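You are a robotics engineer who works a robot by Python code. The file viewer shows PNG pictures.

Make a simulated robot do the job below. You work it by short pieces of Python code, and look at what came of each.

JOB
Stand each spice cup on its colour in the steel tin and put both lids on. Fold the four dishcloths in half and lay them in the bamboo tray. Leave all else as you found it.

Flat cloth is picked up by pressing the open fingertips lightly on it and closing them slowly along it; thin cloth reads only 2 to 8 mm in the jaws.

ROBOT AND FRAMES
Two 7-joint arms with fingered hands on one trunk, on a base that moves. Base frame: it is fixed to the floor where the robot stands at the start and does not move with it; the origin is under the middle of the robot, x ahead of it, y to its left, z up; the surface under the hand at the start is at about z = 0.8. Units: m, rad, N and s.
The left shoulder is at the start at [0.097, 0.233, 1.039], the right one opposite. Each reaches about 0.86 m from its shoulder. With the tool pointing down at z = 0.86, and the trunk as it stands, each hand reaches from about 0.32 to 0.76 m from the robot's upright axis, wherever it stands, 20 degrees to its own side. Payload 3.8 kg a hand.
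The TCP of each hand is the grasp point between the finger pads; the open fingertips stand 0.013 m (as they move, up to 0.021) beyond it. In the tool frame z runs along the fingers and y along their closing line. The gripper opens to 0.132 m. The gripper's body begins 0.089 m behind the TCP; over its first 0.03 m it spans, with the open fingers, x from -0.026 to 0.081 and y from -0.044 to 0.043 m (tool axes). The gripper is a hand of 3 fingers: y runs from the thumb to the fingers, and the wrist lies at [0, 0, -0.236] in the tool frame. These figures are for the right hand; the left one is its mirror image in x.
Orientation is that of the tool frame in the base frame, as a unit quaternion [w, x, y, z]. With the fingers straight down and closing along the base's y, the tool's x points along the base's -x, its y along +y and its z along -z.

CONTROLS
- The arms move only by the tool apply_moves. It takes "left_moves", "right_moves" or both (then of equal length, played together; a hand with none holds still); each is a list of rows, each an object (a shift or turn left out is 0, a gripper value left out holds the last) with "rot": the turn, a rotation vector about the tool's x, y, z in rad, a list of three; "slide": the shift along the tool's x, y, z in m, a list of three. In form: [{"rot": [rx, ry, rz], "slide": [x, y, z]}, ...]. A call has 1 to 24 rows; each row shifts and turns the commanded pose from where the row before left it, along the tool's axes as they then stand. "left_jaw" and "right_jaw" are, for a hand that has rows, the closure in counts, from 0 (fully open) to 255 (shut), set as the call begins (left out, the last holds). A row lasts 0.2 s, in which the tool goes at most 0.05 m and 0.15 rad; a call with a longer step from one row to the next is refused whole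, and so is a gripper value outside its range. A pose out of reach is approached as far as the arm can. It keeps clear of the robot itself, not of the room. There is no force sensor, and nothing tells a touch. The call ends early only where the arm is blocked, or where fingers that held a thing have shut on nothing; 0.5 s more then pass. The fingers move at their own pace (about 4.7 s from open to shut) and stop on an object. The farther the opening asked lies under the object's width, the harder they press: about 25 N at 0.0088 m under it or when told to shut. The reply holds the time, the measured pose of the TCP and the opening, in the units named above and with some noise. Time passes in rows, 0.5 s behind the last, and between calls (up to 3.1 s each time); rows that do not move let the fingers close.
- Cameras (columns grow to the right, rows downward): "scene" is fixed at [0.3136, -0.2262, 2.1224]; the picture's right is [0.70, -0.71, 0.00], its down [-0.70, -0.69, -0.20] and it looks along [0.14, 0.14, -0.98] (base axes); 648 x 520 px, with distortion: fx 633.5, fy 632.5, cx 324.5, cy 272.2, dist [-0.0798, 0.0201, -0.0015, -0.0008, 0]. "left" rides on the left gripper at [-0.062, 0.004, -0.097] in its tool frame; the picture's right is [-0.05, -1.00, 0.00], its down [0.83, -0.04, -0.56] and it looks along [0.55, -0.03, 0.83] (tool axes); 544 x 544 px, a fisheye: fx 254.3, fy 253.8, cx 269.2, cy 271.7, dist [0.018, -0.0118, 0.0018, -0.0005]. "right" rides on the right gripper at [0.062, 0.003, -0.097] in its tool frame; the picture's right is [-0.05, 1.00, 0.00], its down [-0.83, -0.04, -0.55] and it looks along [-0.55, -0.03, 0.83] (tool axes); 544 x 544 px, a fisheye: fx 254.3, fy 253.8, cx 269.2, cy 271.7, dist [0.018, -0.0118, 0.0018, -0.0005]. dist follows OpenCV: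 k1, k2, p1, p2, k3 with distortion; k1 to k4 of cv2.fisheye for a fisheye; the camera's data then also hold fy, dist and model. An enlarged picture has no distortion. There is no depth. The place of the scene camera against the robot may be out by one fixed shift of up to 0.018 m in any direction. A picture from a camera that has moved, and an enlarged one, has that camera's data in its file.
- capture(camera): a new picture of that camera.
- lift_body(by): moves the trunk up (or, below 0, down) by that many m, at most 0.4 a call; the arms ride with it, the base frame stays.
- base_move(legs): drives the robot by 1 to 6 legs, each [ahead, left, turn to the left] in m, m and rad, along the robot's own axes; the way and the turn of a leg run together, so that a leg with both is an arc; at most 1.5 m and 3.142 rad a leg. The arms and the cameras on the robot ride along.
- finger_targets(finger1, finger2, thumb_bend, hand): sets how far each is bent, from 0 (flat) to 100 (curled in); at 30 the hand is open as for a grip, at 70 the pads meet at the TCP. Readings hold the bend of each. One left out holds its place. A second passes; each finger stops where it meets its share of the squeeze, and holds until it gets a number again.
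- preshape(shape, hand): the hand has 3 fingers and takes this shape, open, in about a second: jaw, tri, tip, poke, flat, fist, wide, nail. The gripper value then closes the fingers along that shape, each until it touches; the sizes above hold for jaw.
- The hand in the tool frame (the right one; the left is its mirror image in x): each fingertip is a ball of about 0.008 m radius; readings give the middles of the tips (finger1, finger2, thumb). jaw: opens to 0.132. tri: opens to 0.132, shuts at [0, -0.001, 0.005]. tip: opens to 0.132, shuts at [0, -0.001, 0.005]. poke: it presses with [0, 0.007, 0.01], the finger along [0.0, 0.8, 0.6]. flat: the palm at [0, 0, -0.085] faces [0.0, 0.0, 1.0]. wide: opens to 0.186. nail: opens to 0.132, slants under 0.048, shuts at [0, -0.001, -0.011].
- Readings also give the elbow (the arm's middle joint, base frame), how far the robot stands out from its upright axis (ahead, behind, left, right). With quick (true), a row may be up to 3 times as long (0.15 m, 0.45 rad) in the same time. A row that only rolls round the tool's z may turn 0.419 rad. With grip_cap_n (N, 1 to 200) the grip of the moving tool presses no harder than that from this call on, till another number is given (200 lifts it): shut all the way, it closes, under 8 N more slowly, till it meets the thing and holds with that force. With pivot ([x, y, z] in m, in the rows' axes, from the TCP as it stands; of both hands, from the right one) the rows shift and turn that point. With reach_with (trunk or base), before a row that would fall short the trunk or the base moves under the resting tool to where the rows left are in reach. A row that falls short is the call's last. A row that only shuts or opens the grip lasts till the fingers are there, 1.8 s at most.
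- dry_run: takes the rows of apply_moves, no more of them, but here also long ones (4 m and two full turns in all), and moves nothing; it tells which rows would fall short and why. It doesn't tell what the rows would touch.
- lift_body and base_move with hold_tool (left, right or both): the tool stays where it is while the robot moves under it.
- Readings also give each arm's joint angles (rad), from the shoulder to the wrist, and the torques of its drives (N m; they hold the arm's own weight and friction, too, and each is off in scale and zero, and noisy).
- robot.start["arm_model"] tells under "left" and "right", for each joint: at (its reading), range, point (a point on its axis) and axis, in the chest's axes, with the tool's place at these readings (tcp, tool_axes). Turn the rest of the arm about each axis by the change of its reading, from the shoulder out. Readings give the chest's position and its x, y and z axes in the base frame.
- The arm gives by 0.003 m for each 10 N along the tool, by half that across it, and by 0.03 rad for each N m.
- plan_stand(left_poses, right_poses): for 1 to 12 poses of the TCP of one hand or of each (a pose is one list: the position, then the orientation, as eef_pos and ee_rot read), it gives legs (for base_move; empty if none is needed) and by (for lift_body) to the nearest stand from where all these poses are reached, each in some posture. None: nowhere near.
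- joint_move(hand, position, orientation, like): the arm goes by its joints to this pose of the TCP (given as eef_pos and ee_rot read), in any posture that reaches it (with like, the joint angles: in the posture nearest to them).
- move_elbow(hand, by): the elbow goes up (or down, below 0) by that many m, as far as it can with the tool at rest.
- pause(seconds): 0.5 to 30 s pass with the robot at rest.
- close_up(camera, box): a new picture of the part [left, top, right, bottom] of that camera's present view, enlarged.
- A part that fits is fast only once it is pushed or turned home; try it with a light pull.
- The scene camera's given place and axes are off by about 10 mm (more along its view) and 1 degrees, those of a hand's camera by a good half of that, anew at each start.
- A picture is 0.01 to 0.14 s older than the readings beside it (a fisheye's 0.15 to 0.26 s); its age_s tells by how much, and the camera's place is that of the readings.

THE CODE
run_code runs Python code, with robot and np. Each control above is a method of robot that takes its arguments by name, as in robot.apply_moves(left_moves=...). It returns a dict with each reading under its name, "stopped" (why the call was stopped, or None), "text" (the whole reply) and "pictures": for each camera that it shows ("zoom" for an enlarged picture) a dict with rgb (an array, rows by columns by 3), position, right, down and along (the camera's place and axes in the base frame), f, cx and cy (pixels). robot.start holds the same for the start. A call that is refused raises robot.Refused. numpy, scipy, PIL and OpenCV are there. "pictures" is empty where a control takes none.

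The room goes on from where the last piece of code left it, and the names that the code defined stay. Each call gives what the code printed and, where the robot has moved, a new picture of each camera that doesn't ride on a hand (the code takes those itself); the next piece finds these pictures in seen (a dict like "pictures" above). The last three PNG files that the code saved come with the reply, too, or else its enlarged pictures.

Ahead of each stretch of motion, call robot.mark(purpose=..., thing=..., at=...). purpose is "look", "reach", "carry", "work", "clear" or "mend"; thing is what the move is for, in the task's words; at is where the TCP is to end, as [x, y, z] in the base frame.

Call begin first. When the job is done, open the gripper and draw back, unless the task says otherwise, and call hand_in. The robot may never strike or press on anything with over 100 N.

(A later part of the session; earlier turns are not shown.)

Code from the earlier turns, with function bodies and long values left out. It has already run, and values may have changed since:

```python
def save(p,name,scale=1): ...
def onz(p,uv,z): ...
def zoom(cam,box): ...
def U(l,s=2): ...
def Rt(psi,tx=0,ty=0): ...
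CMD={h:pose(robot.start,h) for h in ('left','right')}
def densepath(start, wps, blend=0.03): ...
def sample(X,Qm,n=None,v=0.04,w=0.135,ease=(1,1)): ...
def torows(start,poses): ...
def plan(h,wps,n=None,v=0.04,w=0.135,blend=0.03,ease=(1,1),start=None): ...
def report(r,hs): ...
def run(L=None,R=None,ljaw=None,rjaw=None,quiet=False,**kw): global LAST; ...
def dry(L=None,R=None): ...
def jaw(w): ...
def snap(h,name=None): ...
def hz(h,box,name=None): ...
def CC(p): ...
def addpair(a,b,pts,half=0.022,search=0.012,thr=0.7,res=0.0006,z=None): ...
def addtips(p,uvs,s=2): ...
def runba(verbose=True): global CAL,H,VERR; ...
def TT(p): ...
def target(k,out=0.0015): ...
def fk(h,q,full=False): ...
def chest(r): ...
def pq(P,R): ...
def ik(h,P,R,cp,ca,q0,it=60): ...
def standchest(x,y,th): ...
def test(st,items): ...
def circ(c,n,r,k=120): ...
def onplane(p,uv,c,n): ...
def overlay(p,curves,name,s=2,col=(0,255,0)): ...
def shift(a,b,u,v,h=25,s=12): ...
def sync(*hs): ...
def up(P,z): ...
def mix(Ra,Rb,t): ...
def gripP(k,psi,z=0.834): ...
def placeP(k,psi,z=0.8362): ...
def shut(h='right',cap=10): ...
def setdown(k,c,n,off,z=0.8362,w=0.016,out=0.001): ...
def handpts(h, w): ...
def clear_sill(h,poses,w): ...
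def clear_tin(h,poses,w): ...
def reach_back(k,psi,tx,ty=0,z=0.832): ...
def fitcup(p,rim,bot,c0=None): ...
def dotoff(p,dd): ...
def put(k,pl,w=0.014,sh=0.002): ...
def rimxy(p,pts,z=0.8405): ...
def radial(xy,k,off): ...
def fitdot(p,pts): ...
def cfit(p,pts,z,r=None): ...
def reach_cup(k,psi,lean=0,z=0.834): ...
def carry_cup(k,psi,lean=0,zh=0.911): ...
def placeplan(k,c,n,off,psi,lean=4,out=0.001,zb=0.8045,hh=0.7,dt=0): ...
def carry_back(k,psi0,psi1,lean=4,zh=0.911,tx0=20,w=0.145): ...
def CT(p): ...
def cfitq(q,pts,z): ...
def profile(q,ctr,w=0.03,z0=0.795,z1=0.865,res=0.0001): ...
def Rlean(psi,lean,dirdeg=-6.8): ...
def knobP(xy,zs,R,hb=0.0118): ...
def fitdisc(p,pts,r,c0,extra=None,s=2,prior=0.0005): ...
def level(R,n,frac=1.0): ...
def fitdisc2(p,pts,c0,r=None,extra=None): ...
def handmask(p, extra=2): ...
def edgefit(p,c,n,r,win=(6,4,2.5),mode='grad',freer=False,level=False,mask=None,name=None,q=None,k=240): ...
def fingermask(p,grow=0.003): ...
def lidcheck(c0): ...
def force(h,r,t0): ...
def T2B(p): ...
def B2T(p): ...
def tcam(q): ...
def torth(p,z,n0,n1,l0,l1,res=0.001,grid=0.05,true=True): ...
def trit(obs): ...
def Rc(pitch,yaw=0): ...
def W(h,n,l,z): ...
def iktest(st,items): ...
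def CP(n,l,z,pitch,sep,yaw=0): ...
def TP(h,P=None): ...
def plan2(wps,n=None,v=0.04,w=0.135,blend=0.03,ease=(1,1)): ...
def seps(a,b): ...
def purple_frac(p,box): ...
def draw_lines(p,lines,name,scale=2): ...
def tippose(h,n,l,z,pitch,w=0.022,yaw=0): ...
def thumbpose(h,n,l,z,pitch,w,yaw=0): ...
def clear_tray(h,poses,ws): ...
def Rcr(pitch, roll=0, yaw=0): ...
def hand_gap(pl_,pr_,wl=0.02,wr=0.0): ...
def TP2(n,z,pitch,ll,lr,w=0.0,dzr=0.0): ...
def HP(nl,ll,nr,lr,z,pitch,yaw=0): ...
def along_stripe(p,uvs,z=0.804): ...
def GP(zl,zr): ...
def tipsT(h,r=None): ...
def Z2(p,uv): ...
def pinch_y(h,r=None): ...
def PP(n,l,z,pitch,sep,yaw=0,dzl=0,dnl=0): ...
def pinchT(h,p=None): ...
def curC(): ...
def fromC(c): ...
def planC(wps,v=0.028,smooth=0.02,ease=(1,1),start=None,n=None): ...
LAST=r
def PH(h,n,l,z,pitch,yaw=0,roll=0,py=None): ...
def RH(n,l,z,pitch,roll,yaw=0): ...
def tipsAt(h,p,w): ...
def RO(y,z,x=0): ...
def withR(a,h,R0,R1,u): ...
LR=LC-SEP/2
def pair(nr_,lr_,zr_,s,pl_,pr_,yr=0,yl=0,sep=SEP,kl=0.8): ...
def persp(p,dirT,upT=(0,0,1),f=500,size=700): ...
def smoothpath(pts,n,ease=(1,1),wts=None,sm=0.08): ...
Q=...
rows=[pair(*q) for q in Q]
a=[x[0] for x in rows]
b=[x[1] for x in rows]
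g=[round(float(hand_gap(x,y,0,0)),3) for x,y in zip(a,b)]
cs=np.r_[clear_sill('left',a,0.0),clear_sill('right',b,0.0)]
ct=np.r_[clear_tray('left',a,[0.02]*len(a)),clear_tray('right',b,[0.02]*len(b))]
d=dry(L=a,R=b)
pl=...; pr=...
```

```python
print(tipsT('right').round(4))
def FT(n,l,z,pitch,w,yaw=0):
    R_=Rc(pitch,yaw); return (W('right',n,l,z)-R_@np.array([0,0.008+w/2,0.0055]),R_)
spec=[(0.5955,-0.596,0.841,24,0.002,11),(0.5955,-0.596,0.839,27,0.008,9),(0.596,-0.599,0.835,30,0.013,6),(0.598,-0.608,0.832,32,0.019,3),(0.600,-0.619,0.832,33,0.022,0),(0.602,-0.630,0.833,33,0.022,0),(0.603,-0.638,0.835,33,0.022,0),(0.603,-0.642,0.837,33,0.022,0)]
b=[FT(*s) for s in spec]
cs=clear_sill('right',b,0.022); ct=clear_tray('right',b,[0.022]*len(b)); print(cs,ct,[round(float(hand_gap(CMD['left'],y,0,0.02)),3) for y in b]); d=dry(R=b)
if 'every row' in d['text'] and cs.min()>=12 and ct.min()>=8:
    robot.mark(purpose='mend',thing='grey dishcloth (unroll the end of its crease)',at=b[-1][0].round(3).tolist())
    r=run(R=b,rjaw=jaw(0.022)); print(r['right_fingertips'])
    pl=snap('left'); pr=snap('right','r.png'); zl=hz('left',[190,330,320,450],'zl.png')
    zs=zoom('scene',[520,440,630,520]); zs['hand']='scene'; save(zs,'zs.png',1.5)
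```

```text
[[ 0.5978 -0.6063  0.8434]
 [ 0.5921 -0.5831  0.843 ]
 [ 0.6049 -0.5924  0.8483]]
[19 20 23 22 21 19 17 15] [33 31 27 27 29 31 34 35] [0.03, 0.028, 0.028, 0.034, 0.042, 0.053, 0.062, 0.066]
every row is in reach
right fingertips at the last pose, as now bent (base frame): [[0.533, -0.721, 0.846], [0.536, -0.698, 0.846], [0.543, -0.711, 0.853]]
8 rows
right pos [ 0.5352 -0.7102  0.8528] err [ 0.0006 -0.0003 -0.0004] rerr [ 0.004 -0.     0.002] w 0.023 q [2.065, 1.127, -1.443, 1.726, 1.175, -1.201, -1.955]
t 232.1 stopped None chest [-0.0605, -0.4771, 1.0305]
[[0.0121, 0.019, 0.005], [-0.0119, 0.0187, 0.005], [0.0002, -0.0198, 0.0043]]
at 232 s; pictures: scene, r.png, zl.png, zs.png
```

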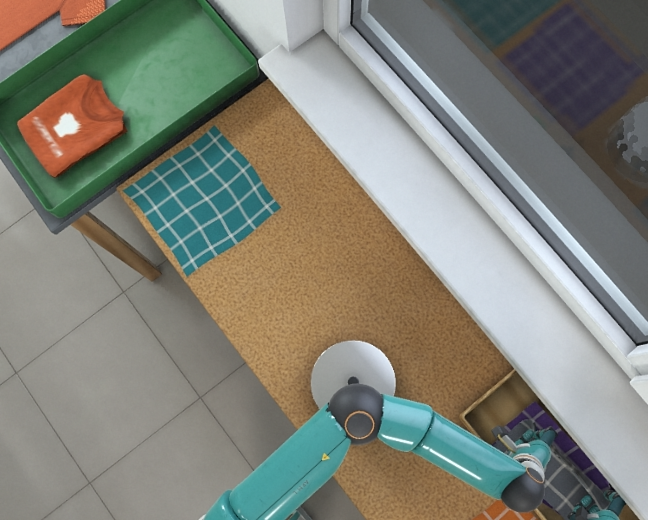

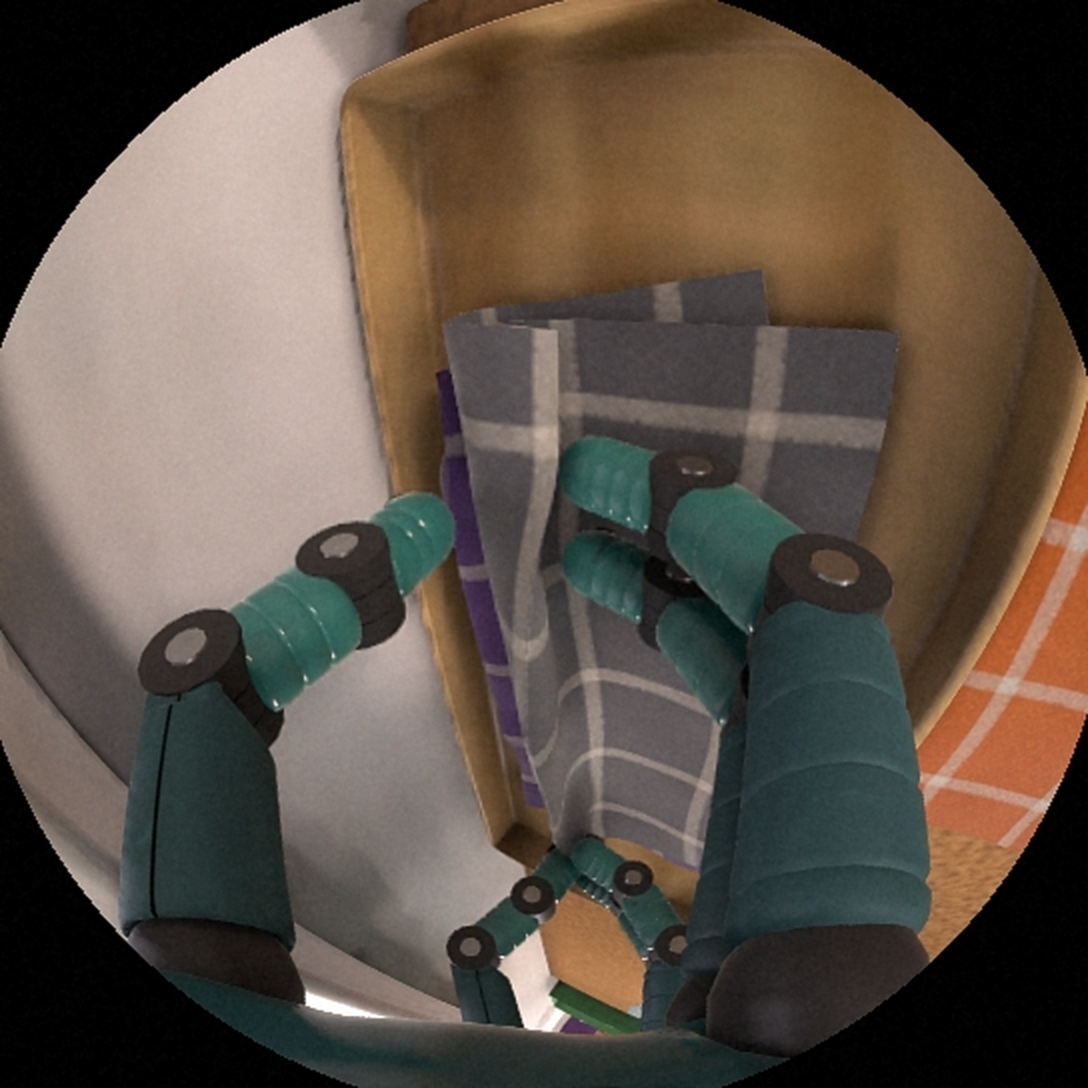

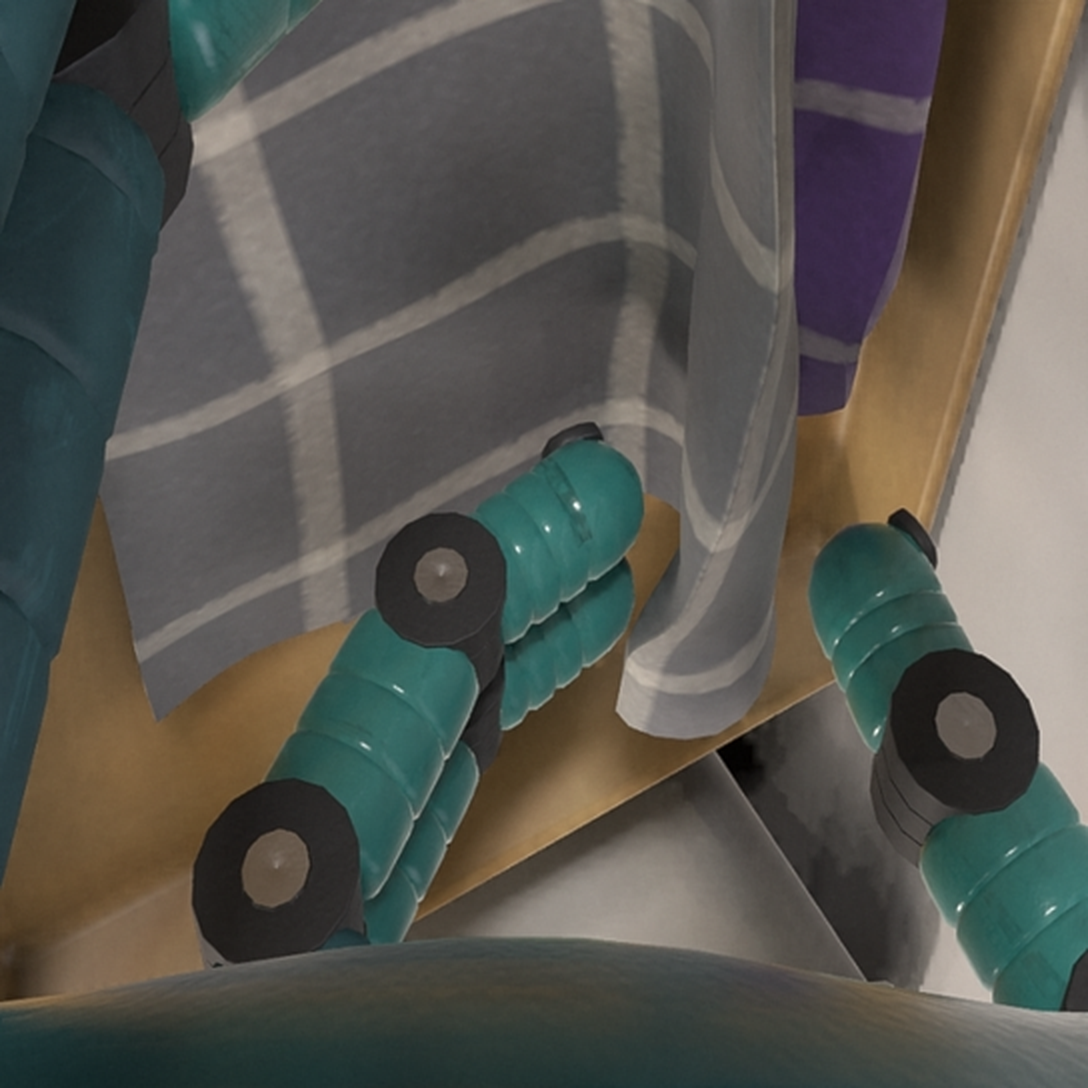

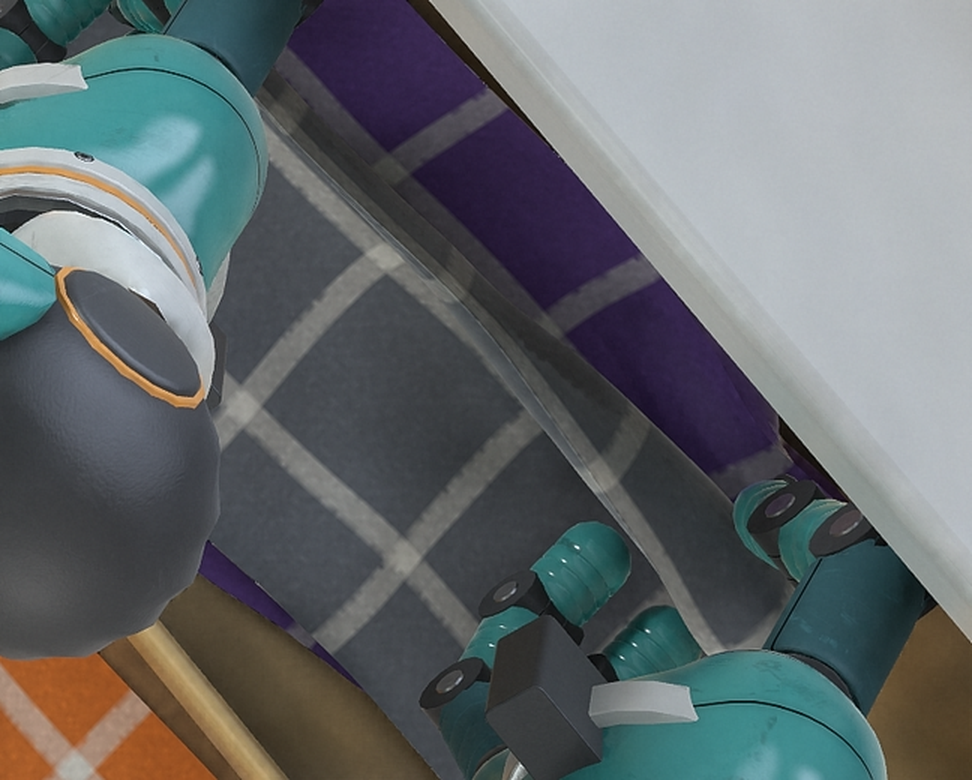

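```python
B0=(CMD['right'][0].copy(),CMD['right'][1].copy())
b=[RO(0.0005,-0.001),RO(0.001,-0.002),RO(0.001,-0.003),RO(0.001,-0.003),RO(0.001,-0.003)]
robot.mark(purpose='mend',thing='grey dishcloth (pinch the crease near its end)',at=b[-1][0].round(3).tolist())
r=run(R=b,rjaw=255,grip_cap_n=25); print(r['right_fingertips'])
pl=snap('left'); pr=snap('right','r.png'); zl=hz('left',[190,330,320,450],'zl.png'); zr=hz('right',[200,140,350,320],'zr.png')
```

```text
5 rows
right pos [ 0.5333 -0.7091  0.8545] err [ 0.0012  0.0005 -0.0006] rerr [ 0.004 -0.     0.002] w 0.0 q [2.066, 1.131, -1.442, 1.737, 1.175, -1.206, -1.95]
t 233.6 stopped None chest [-0.0605, -0.4771, 1.0305]
[[0.0121, 0.0063, 0.0073], [-0.0122, 0.0059, 0.0076], [0.0004, -0.0089, 0.0065]]
at 234 s; pictures: scene, r.png, zl.png, zr.png
```

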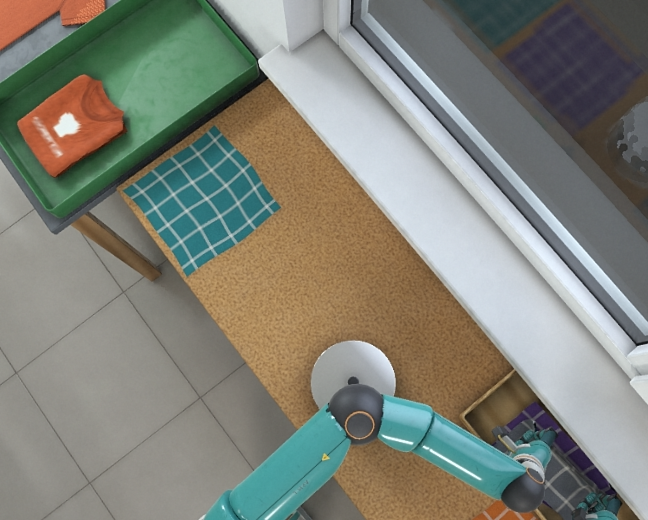

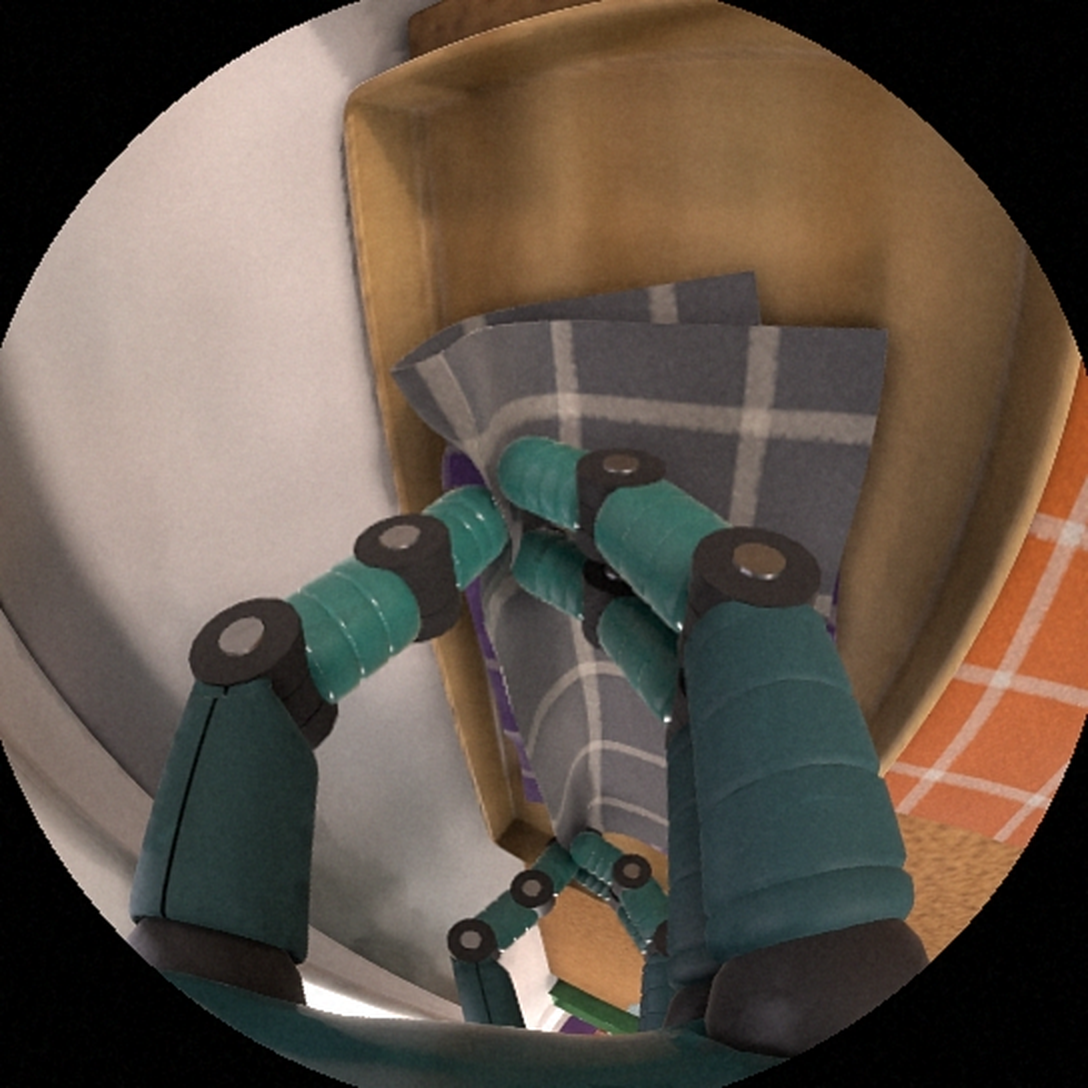

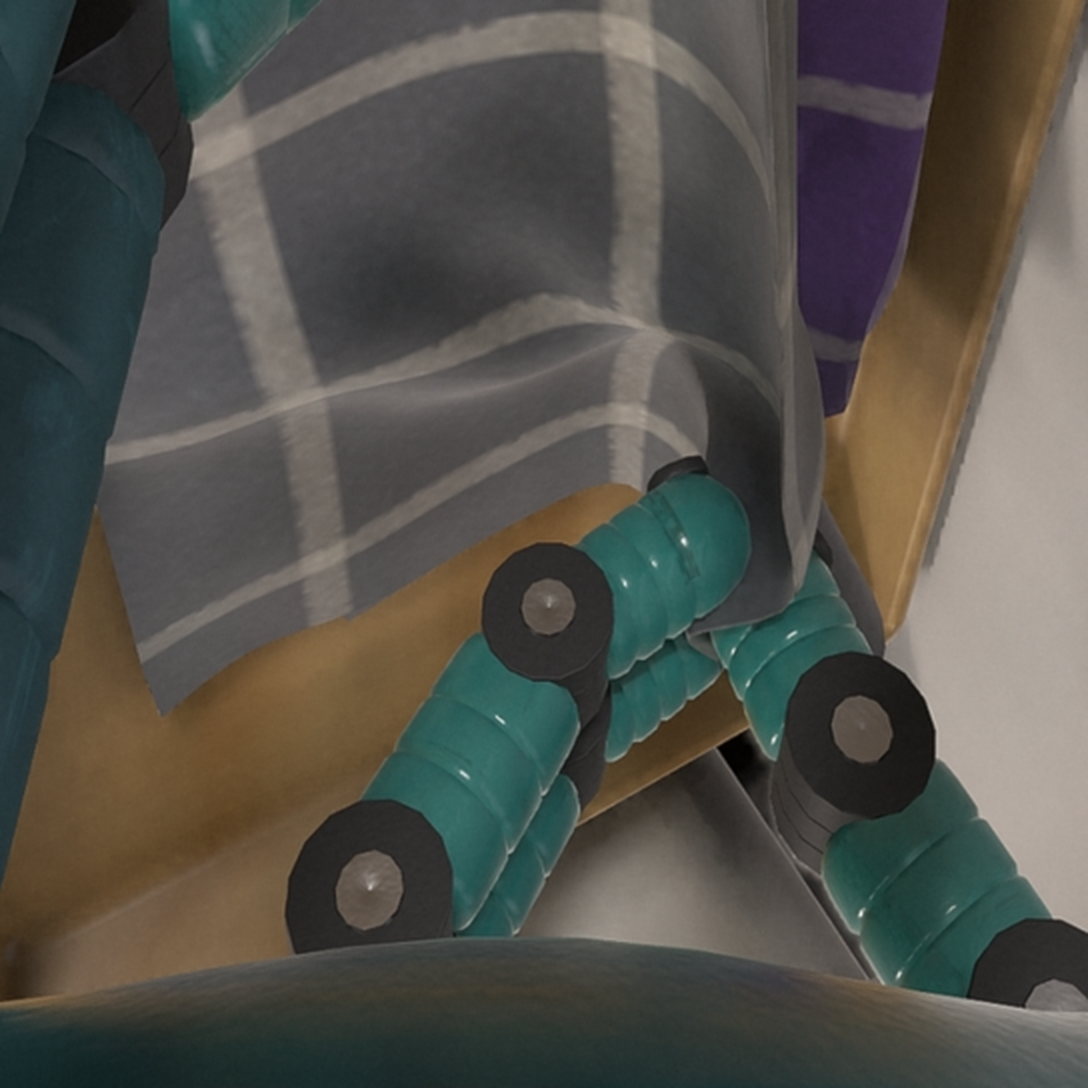

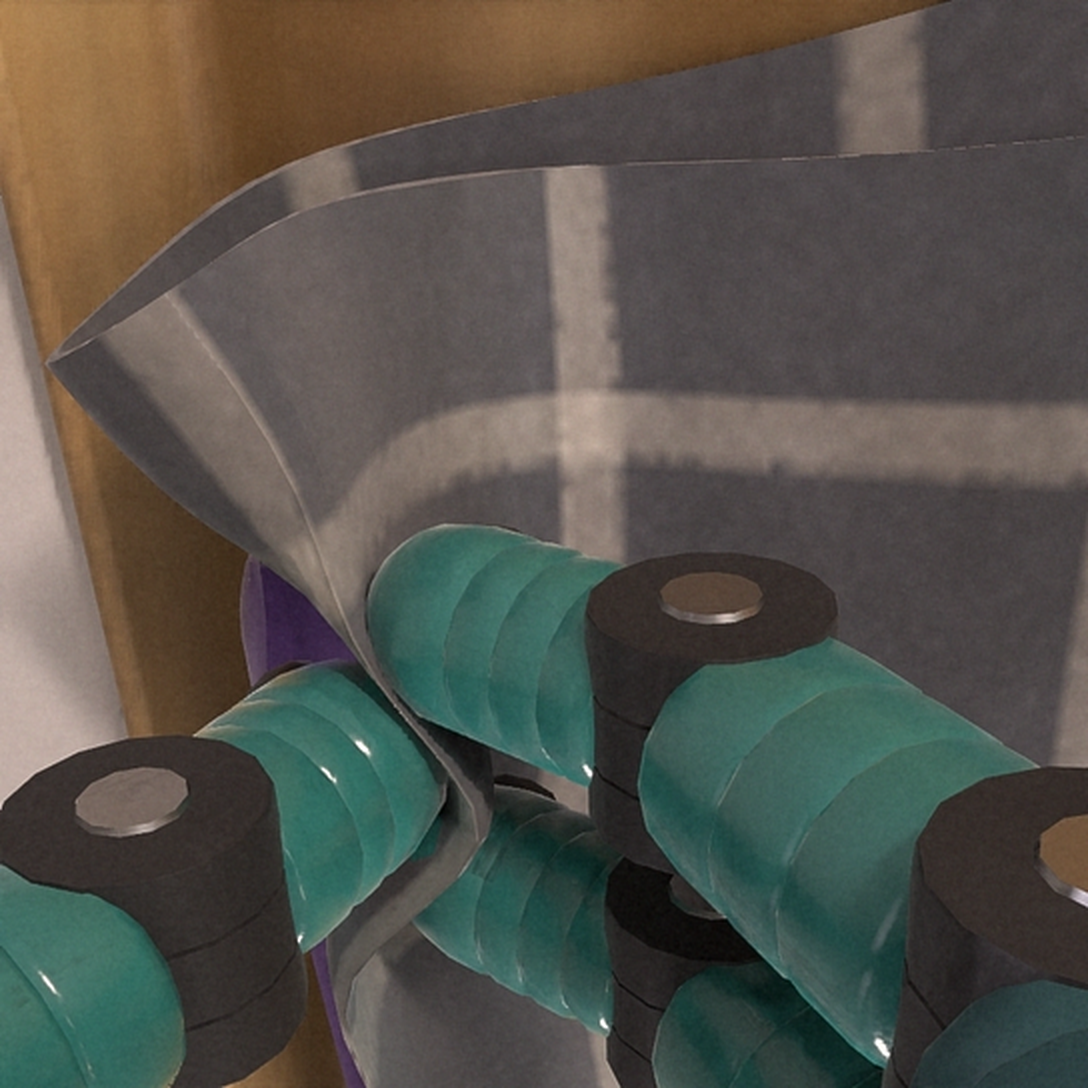

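```python
PY={'left':pinch_y('left'),'right':-0.0012}
print(curC().round(4)); SEP=0.163; LC=-0.557
c0=curC(); c0[3]=28; c0[7]=0
a,b,C=planC([(0.572,-0.559,0.90,28,SEP,-0.008),(0.545,-0.558,0.962,26,SEP),(0.47,LC,0.968,22,SEP),(0.435,LC,0.945,20,SEP,-0.01)],v=0.03,start=c0)
u=np.arange(1,len(a)+1)/(len(a)-2)
a=withR(a,'left',CMD['left'][1],Rc(20),u); b=withR(b,'right',CMD['right'][1],Rc(20),u)
cs=np.r_[clear_sill('left',a,0.0),clear_sill('right',b,0.0)]
print(len(a),cs,[round(float(1000*np.linalg.norm(pinchT('left',x)-pinchT('right',y))),1) for x,y in zip(a,b)]); d=dry(L=a,R=b)
if 'every row' in d['text'] and cs.min()>=12:
    robot.mark(purpose='mend',thing='grey dishcloth (let it hang evenly)',at=a[-1][0].round(3).tolist())
    r=run(L=a,R=b); print(r['right_fingertips'])
    pl=snap('left','l.png'); pr=snap('right','r.png'); zr=hz('right',[200,120,370,290],'zr.png')
```

```text
[ 0.6062 -0.5605  0.8518 30.      0.163  -0.0165 -0.0056 -6.    ]
10 [ 32  28  36  45  60  85 112 139 158 169  13  13  27  40  59  84 110 133 147 154] [163.7, 163.4, 163.2, 163.0, 163.0, 163.0, 163.0, 163.0, 163.2, 163.3]
every row is in reach
left fingertips at the last pose, as now bent (base frame): [[0.369, -0.51, 0.938], [0.366, -0.534, 0.937], [0.379, -0.524, 0.942]]
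right fingertips at the last pose, as now bent (base frame): [[0.357, -0.697, 0.939], [0.358, -0.673, 0.939], [0.367, -0.686, 0.944]]
10 rows
left pos [ 0.3631 -0.5218  0.9393] err [-0.0003  0.0002  0.0007] rerr [-0.006 -0.002 -0.   ] w 0.0048 q [2.546, 0.86, -1.541, 1.965, -1.463, 1.417, 1.637]
right pos [ 0.3599 -0.6852  0.946 ] err [0.0007 0.0003 0.0002] rerr [ 0.005 -0.     0.002] w 0.0 q [2.304, 1.333, -1.326, 2.155, 1.635, -1.527, -1.787]
t 236.6 stopped None chest [-0.0603, -0.4773, 1.0292]
[[0.0117, 0.0039, 0.0063], [-0.0117, 0.0047, 0.0051], [-0.0001, -0.0062, 0.0036]]
at 238 s; pictures: scene, l.png, r.png, zr.png
```

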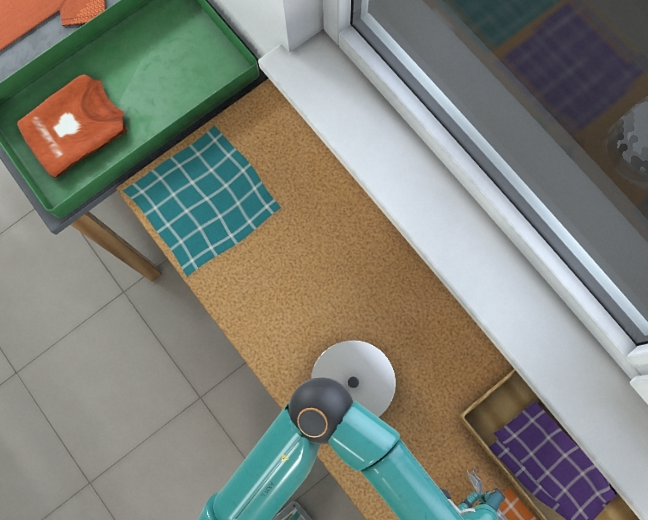

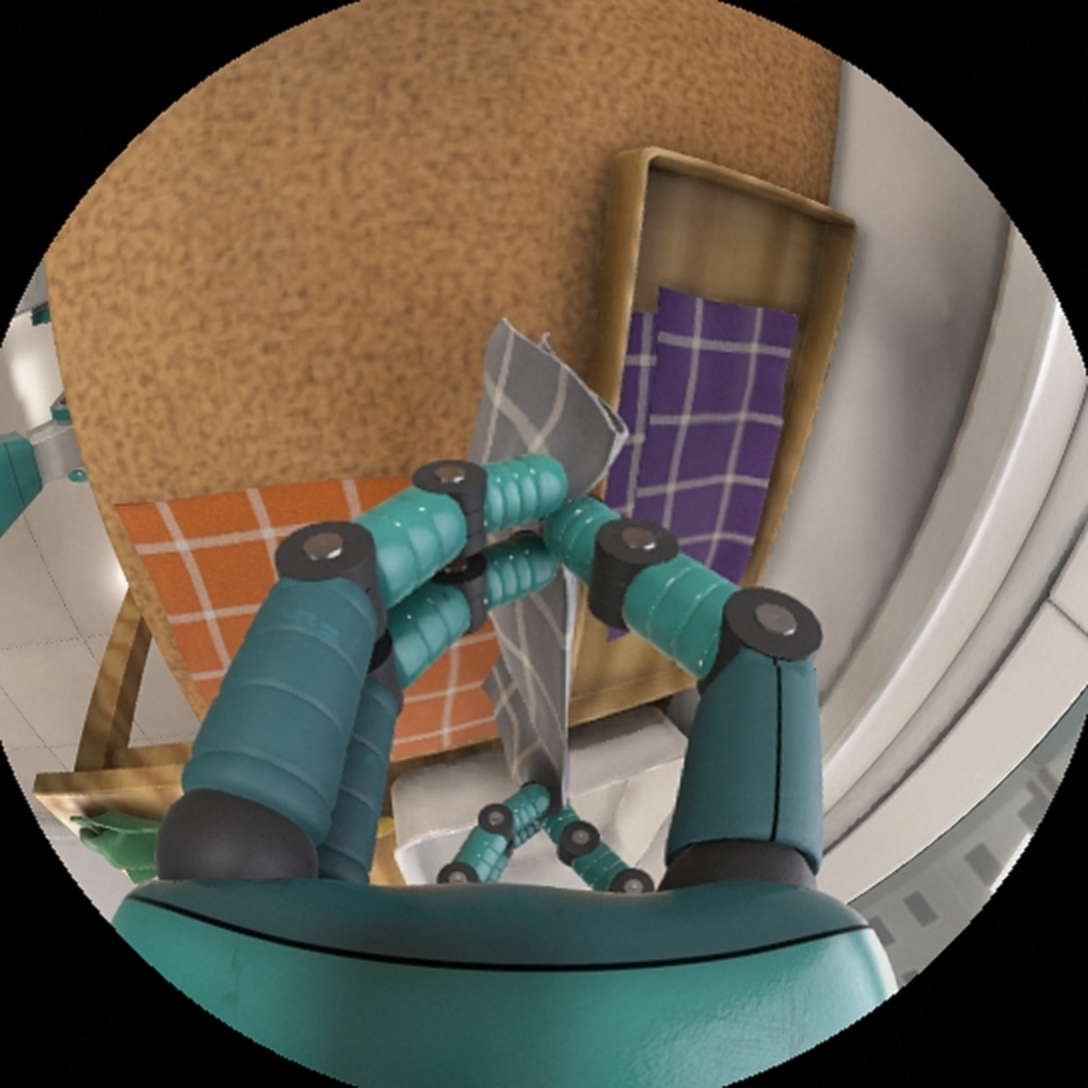

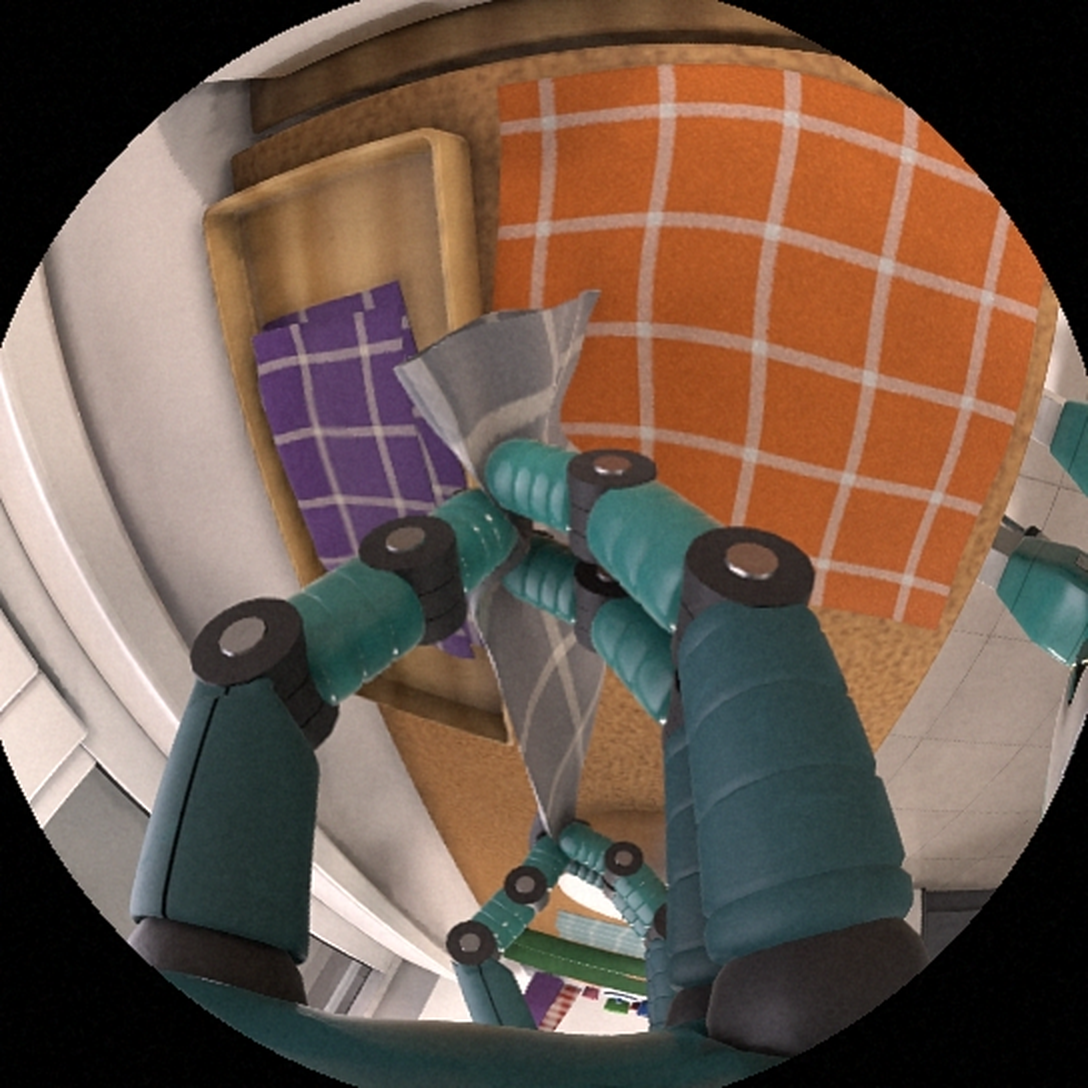

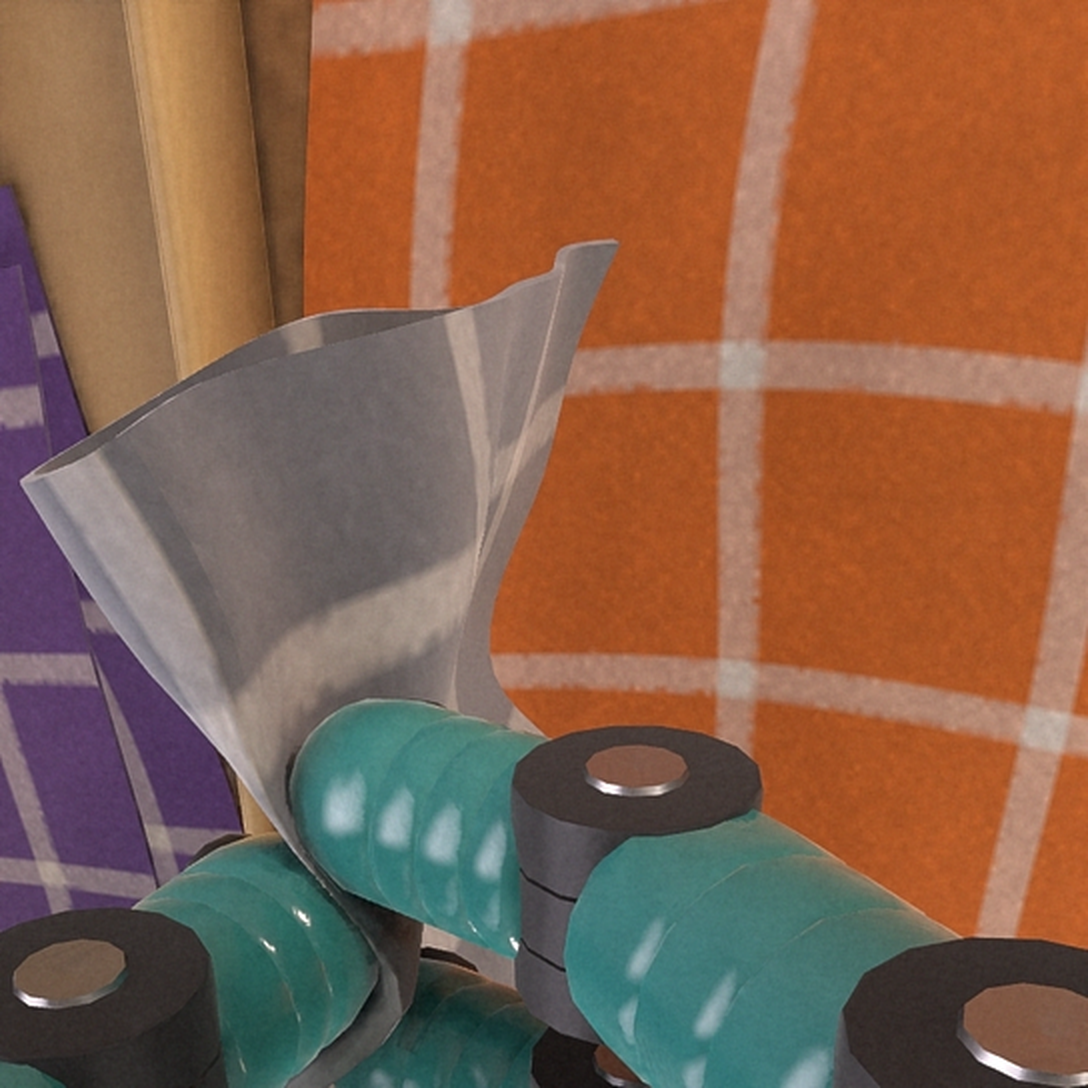

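```python
print(LAST['right_bend'])
bb=LAST['right_bend']
r=robot.finger_targets(finger1=bb[0]-9,finger2=bb[1]+4,thumb_bend=bb[2]+1,hand='right'); LAST=r
print(r['right_bend'],r['right_fingertips'],r['right_gripper_width'],r['stopped'])
pl=snap('left'); pr=snap('right','r.png'); zr=hz('right',[200,120,370,290],'zr.png')
```

```text
[71.0, 71.0, 70.0]
[62.0, 73.0, 70.0] [[0.0119, 0.0211, 0.0054], [-0.0128, 0.0023, 0.0009], [-0.0004, -0.0089, 0.0044]] 0.0169 None
at 239 s; pictures: scene, r.png, zr.png
```

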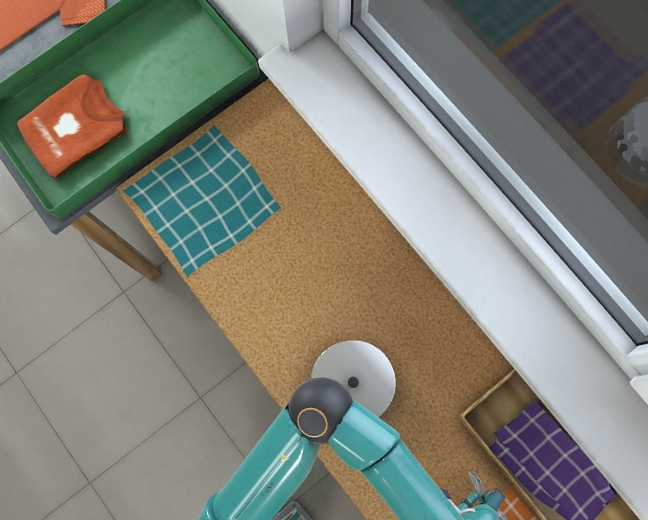

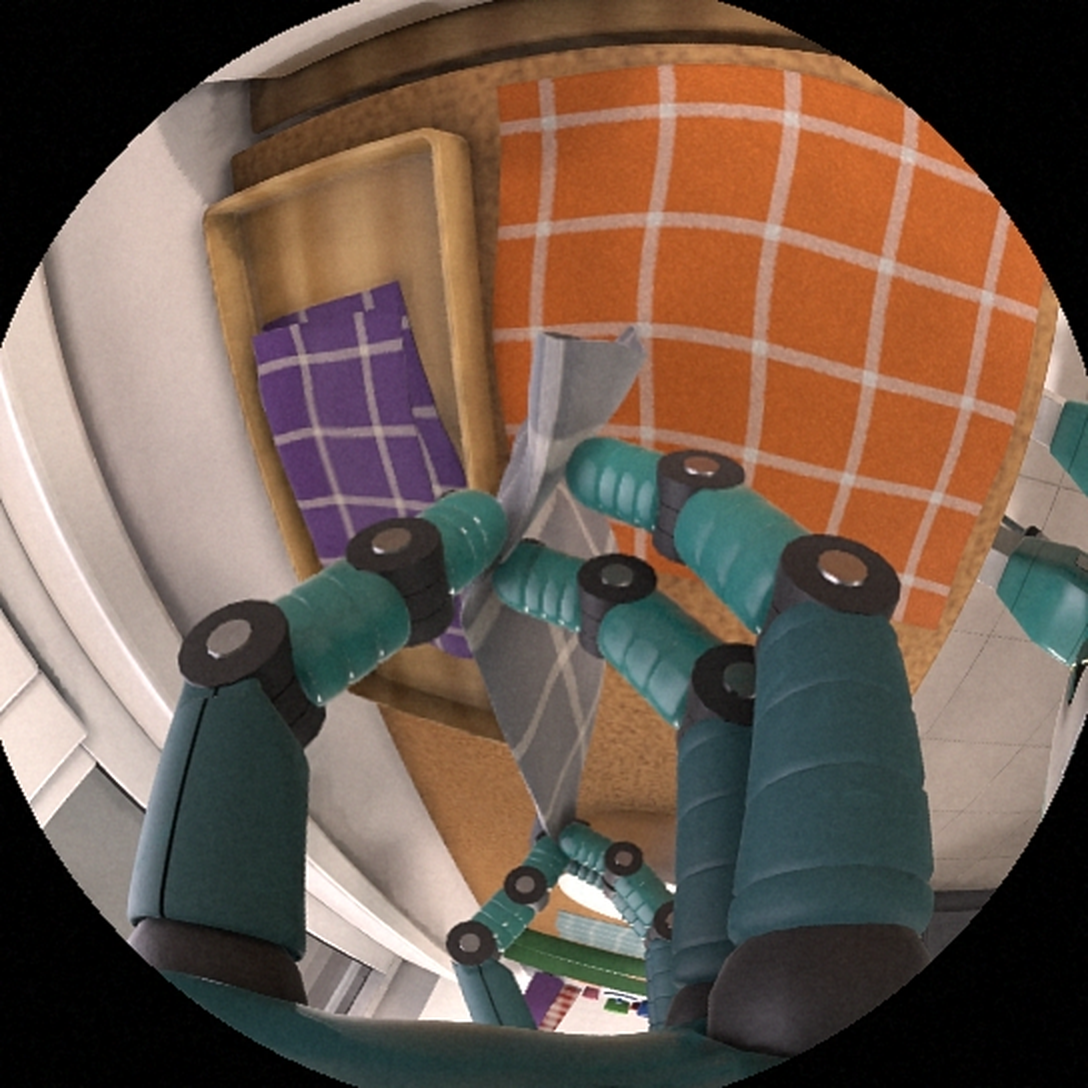

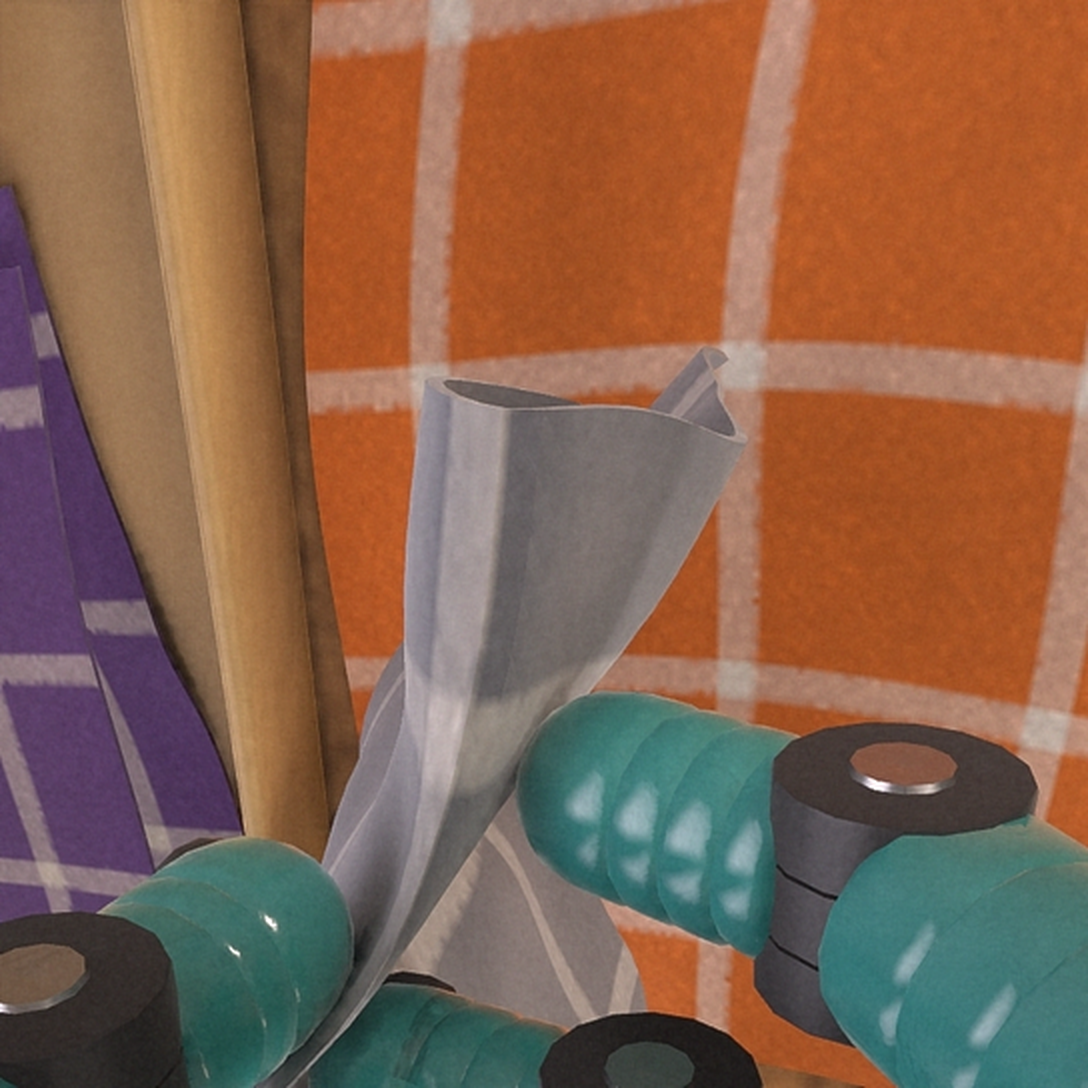

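```python
r=robot.finger_targets(finger1=76,hand='right'); LAST=r; print(r['right_bend'],r['right_fingertips'])
PY['right']=pinch_y('right')
a,b,C=planC([(0.445,LC,0.922,20,SEP,-0.014),(0.485,LC,0.908,20,SEP,-0.008),(0.545,LC,0.884,20,SEP,0.002),(0.577,LC,0.864,21,SEP,0.008),(0.590,LC,0.850,22,SEP,0.010)],v=0.021,smooth=0.012)
cs=np.r_[clear_sill('left',a,0.0),clear_sill('right',b,0.0)]; ct=np.r_[clear_tray('left',a,[0.02]*len(a)),clear_tray('right',b,[0.02]*len(b))]
print(len(a),cs.min(),ct.min()); d=dry(L=a,R=b)
if 'every row' in d['text'] and cs.min()>14 and ct.min()>8:
    robot.mark(purpose='carry',thing='grey dishcloth (lay it folded in the bamboo tray)',at=a[-1][0].round(3).tolist())
    r=run(L=a,R=b)
    pl=snap('left','l.png'); pr=snap('right','r.png')
```

```text
[74.0, 73.0, 70.0] [[0.0123, 0.0013, 0.0002], [-0.0128, 0.0023, 0.0009], [0.0, -0.0099, 0.0039]]
11 32 24
every row is in reach
left fingertips at the last pose, as now bent (base frame): [[0.533, -0.53, 0.843], [0.53, -0.554, 0.842], [0.542, -0.543, 0.847]]
right fingertips at the last pose, as now bent (base frame): [[0.498, -0.714, 0.849], [0.5, -0.69, 0.847], [0.512, -0.703, 0.849]]
11 rows
left pos [ 0.5271 -0.5416  0.8433] err [-0.0003 -0.0001  0.    ] rerr [-0.003  0.005  0.004] w 0.0048 q [2.299, 0.681, -1.646, 1.405, -1.641, 1.23, 1.258]
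right pos [ 0.5009 -0.7017  0.8491] err [ 0.0003  0.0006 -0.0006] rerr [0.001 0.004 0.002] w 0.0025 q [2.101, 1.114, -1.44, 1.693, 1.395, -1.304, -2.039]
t 243.1 stopped None chest [-0.0606, -0.4773, 1.0299]
at 243 s; pictures: scene, l.png, r.png
```

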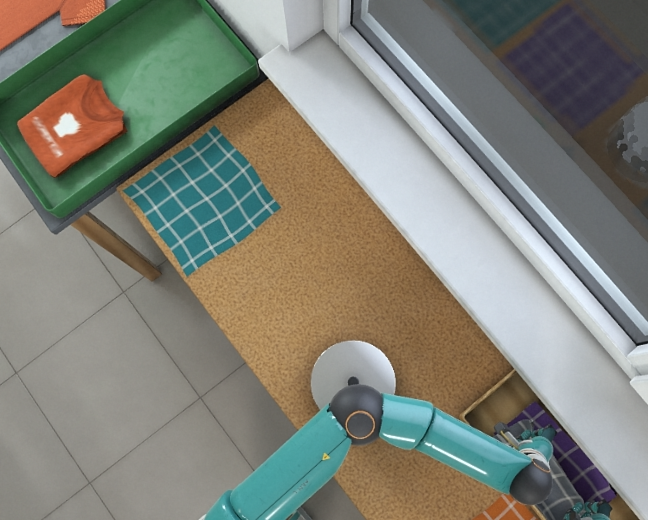

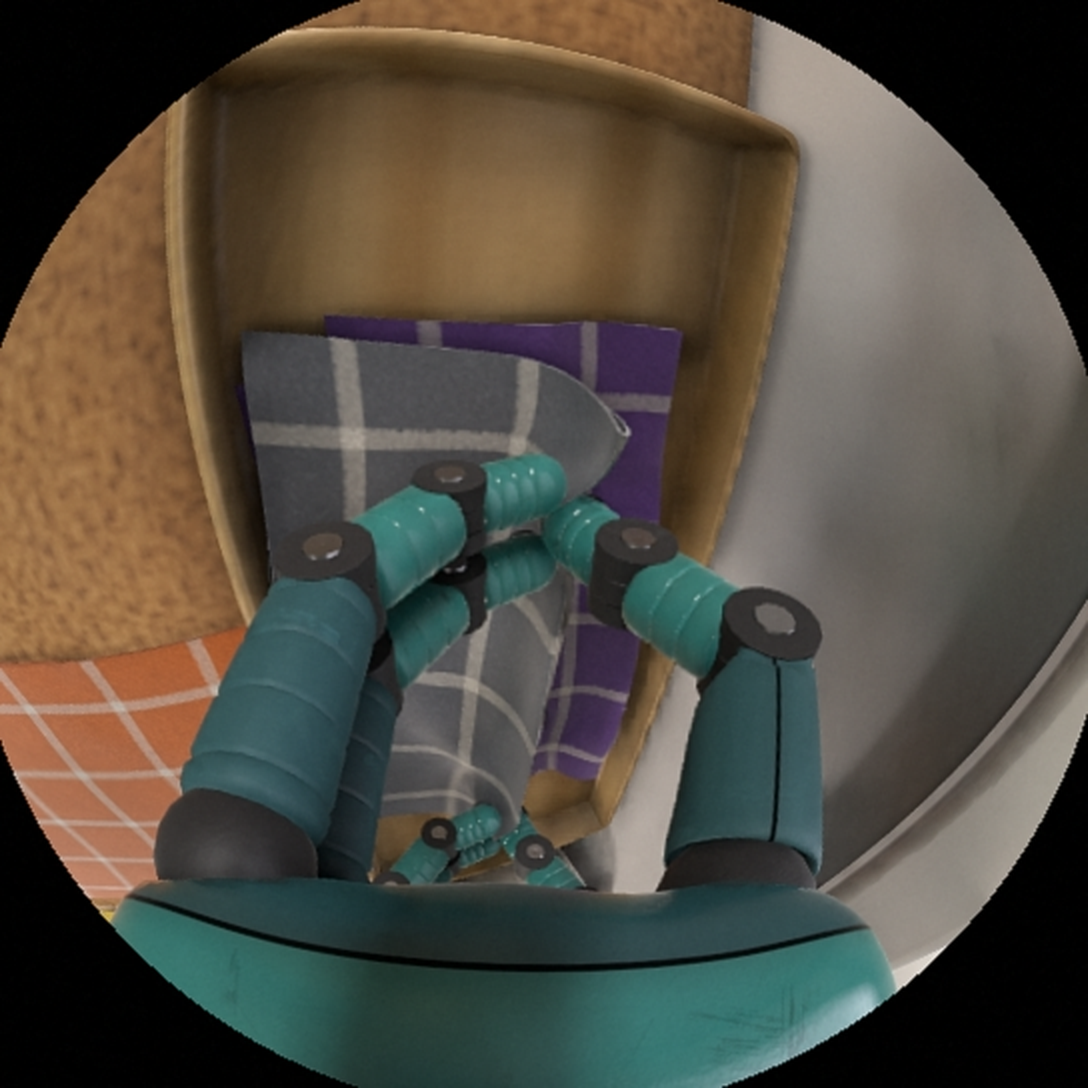

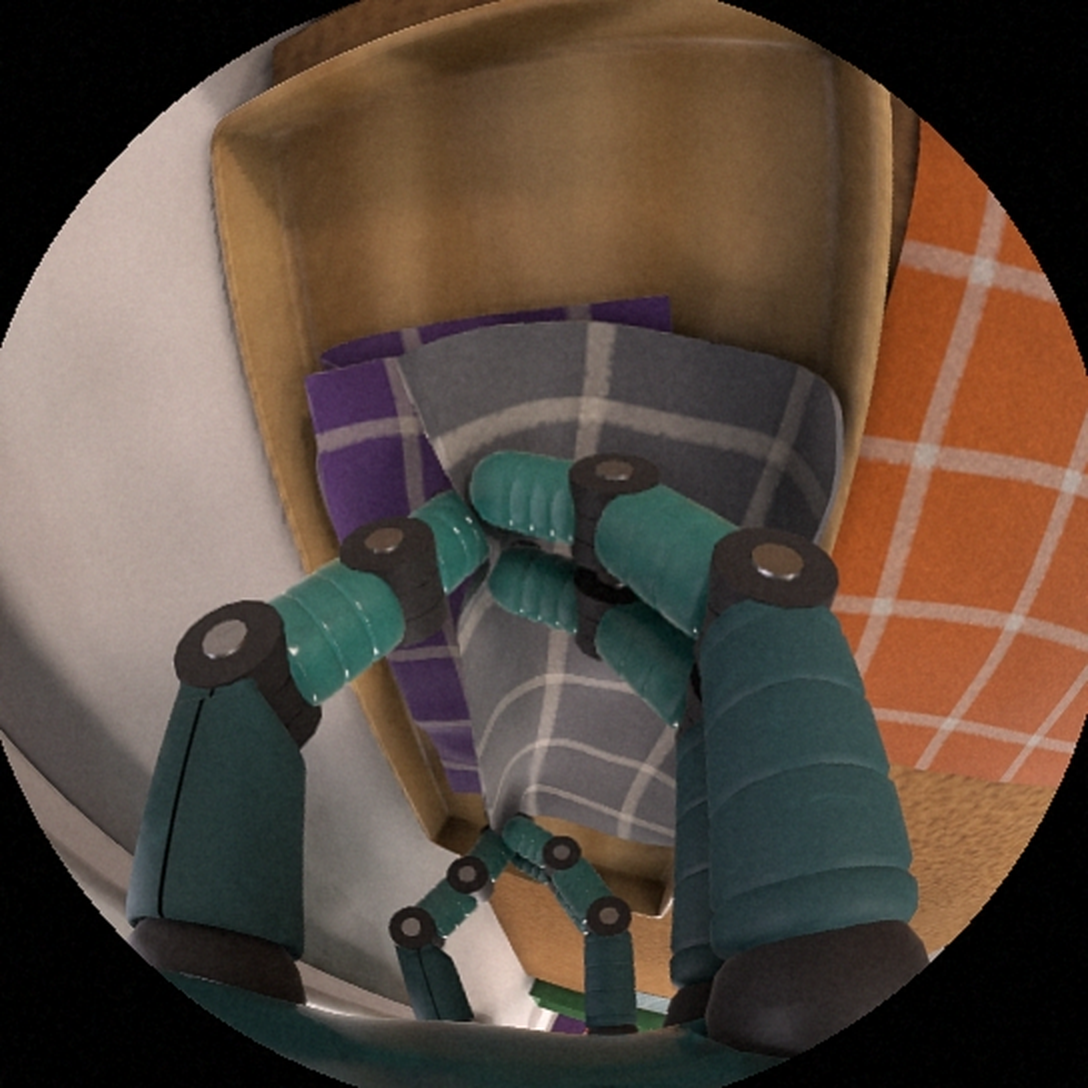

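```python
zr=hz('right',[340,140,460,290],'zr.png'); zr2=hz('right',[170,140,290,260],'zr2.png'); zl=hz('left',[100,140,330,290],'zl.png')
```

```text
at 243 s; pictures: zr.png, zr2.png, zl.png
```

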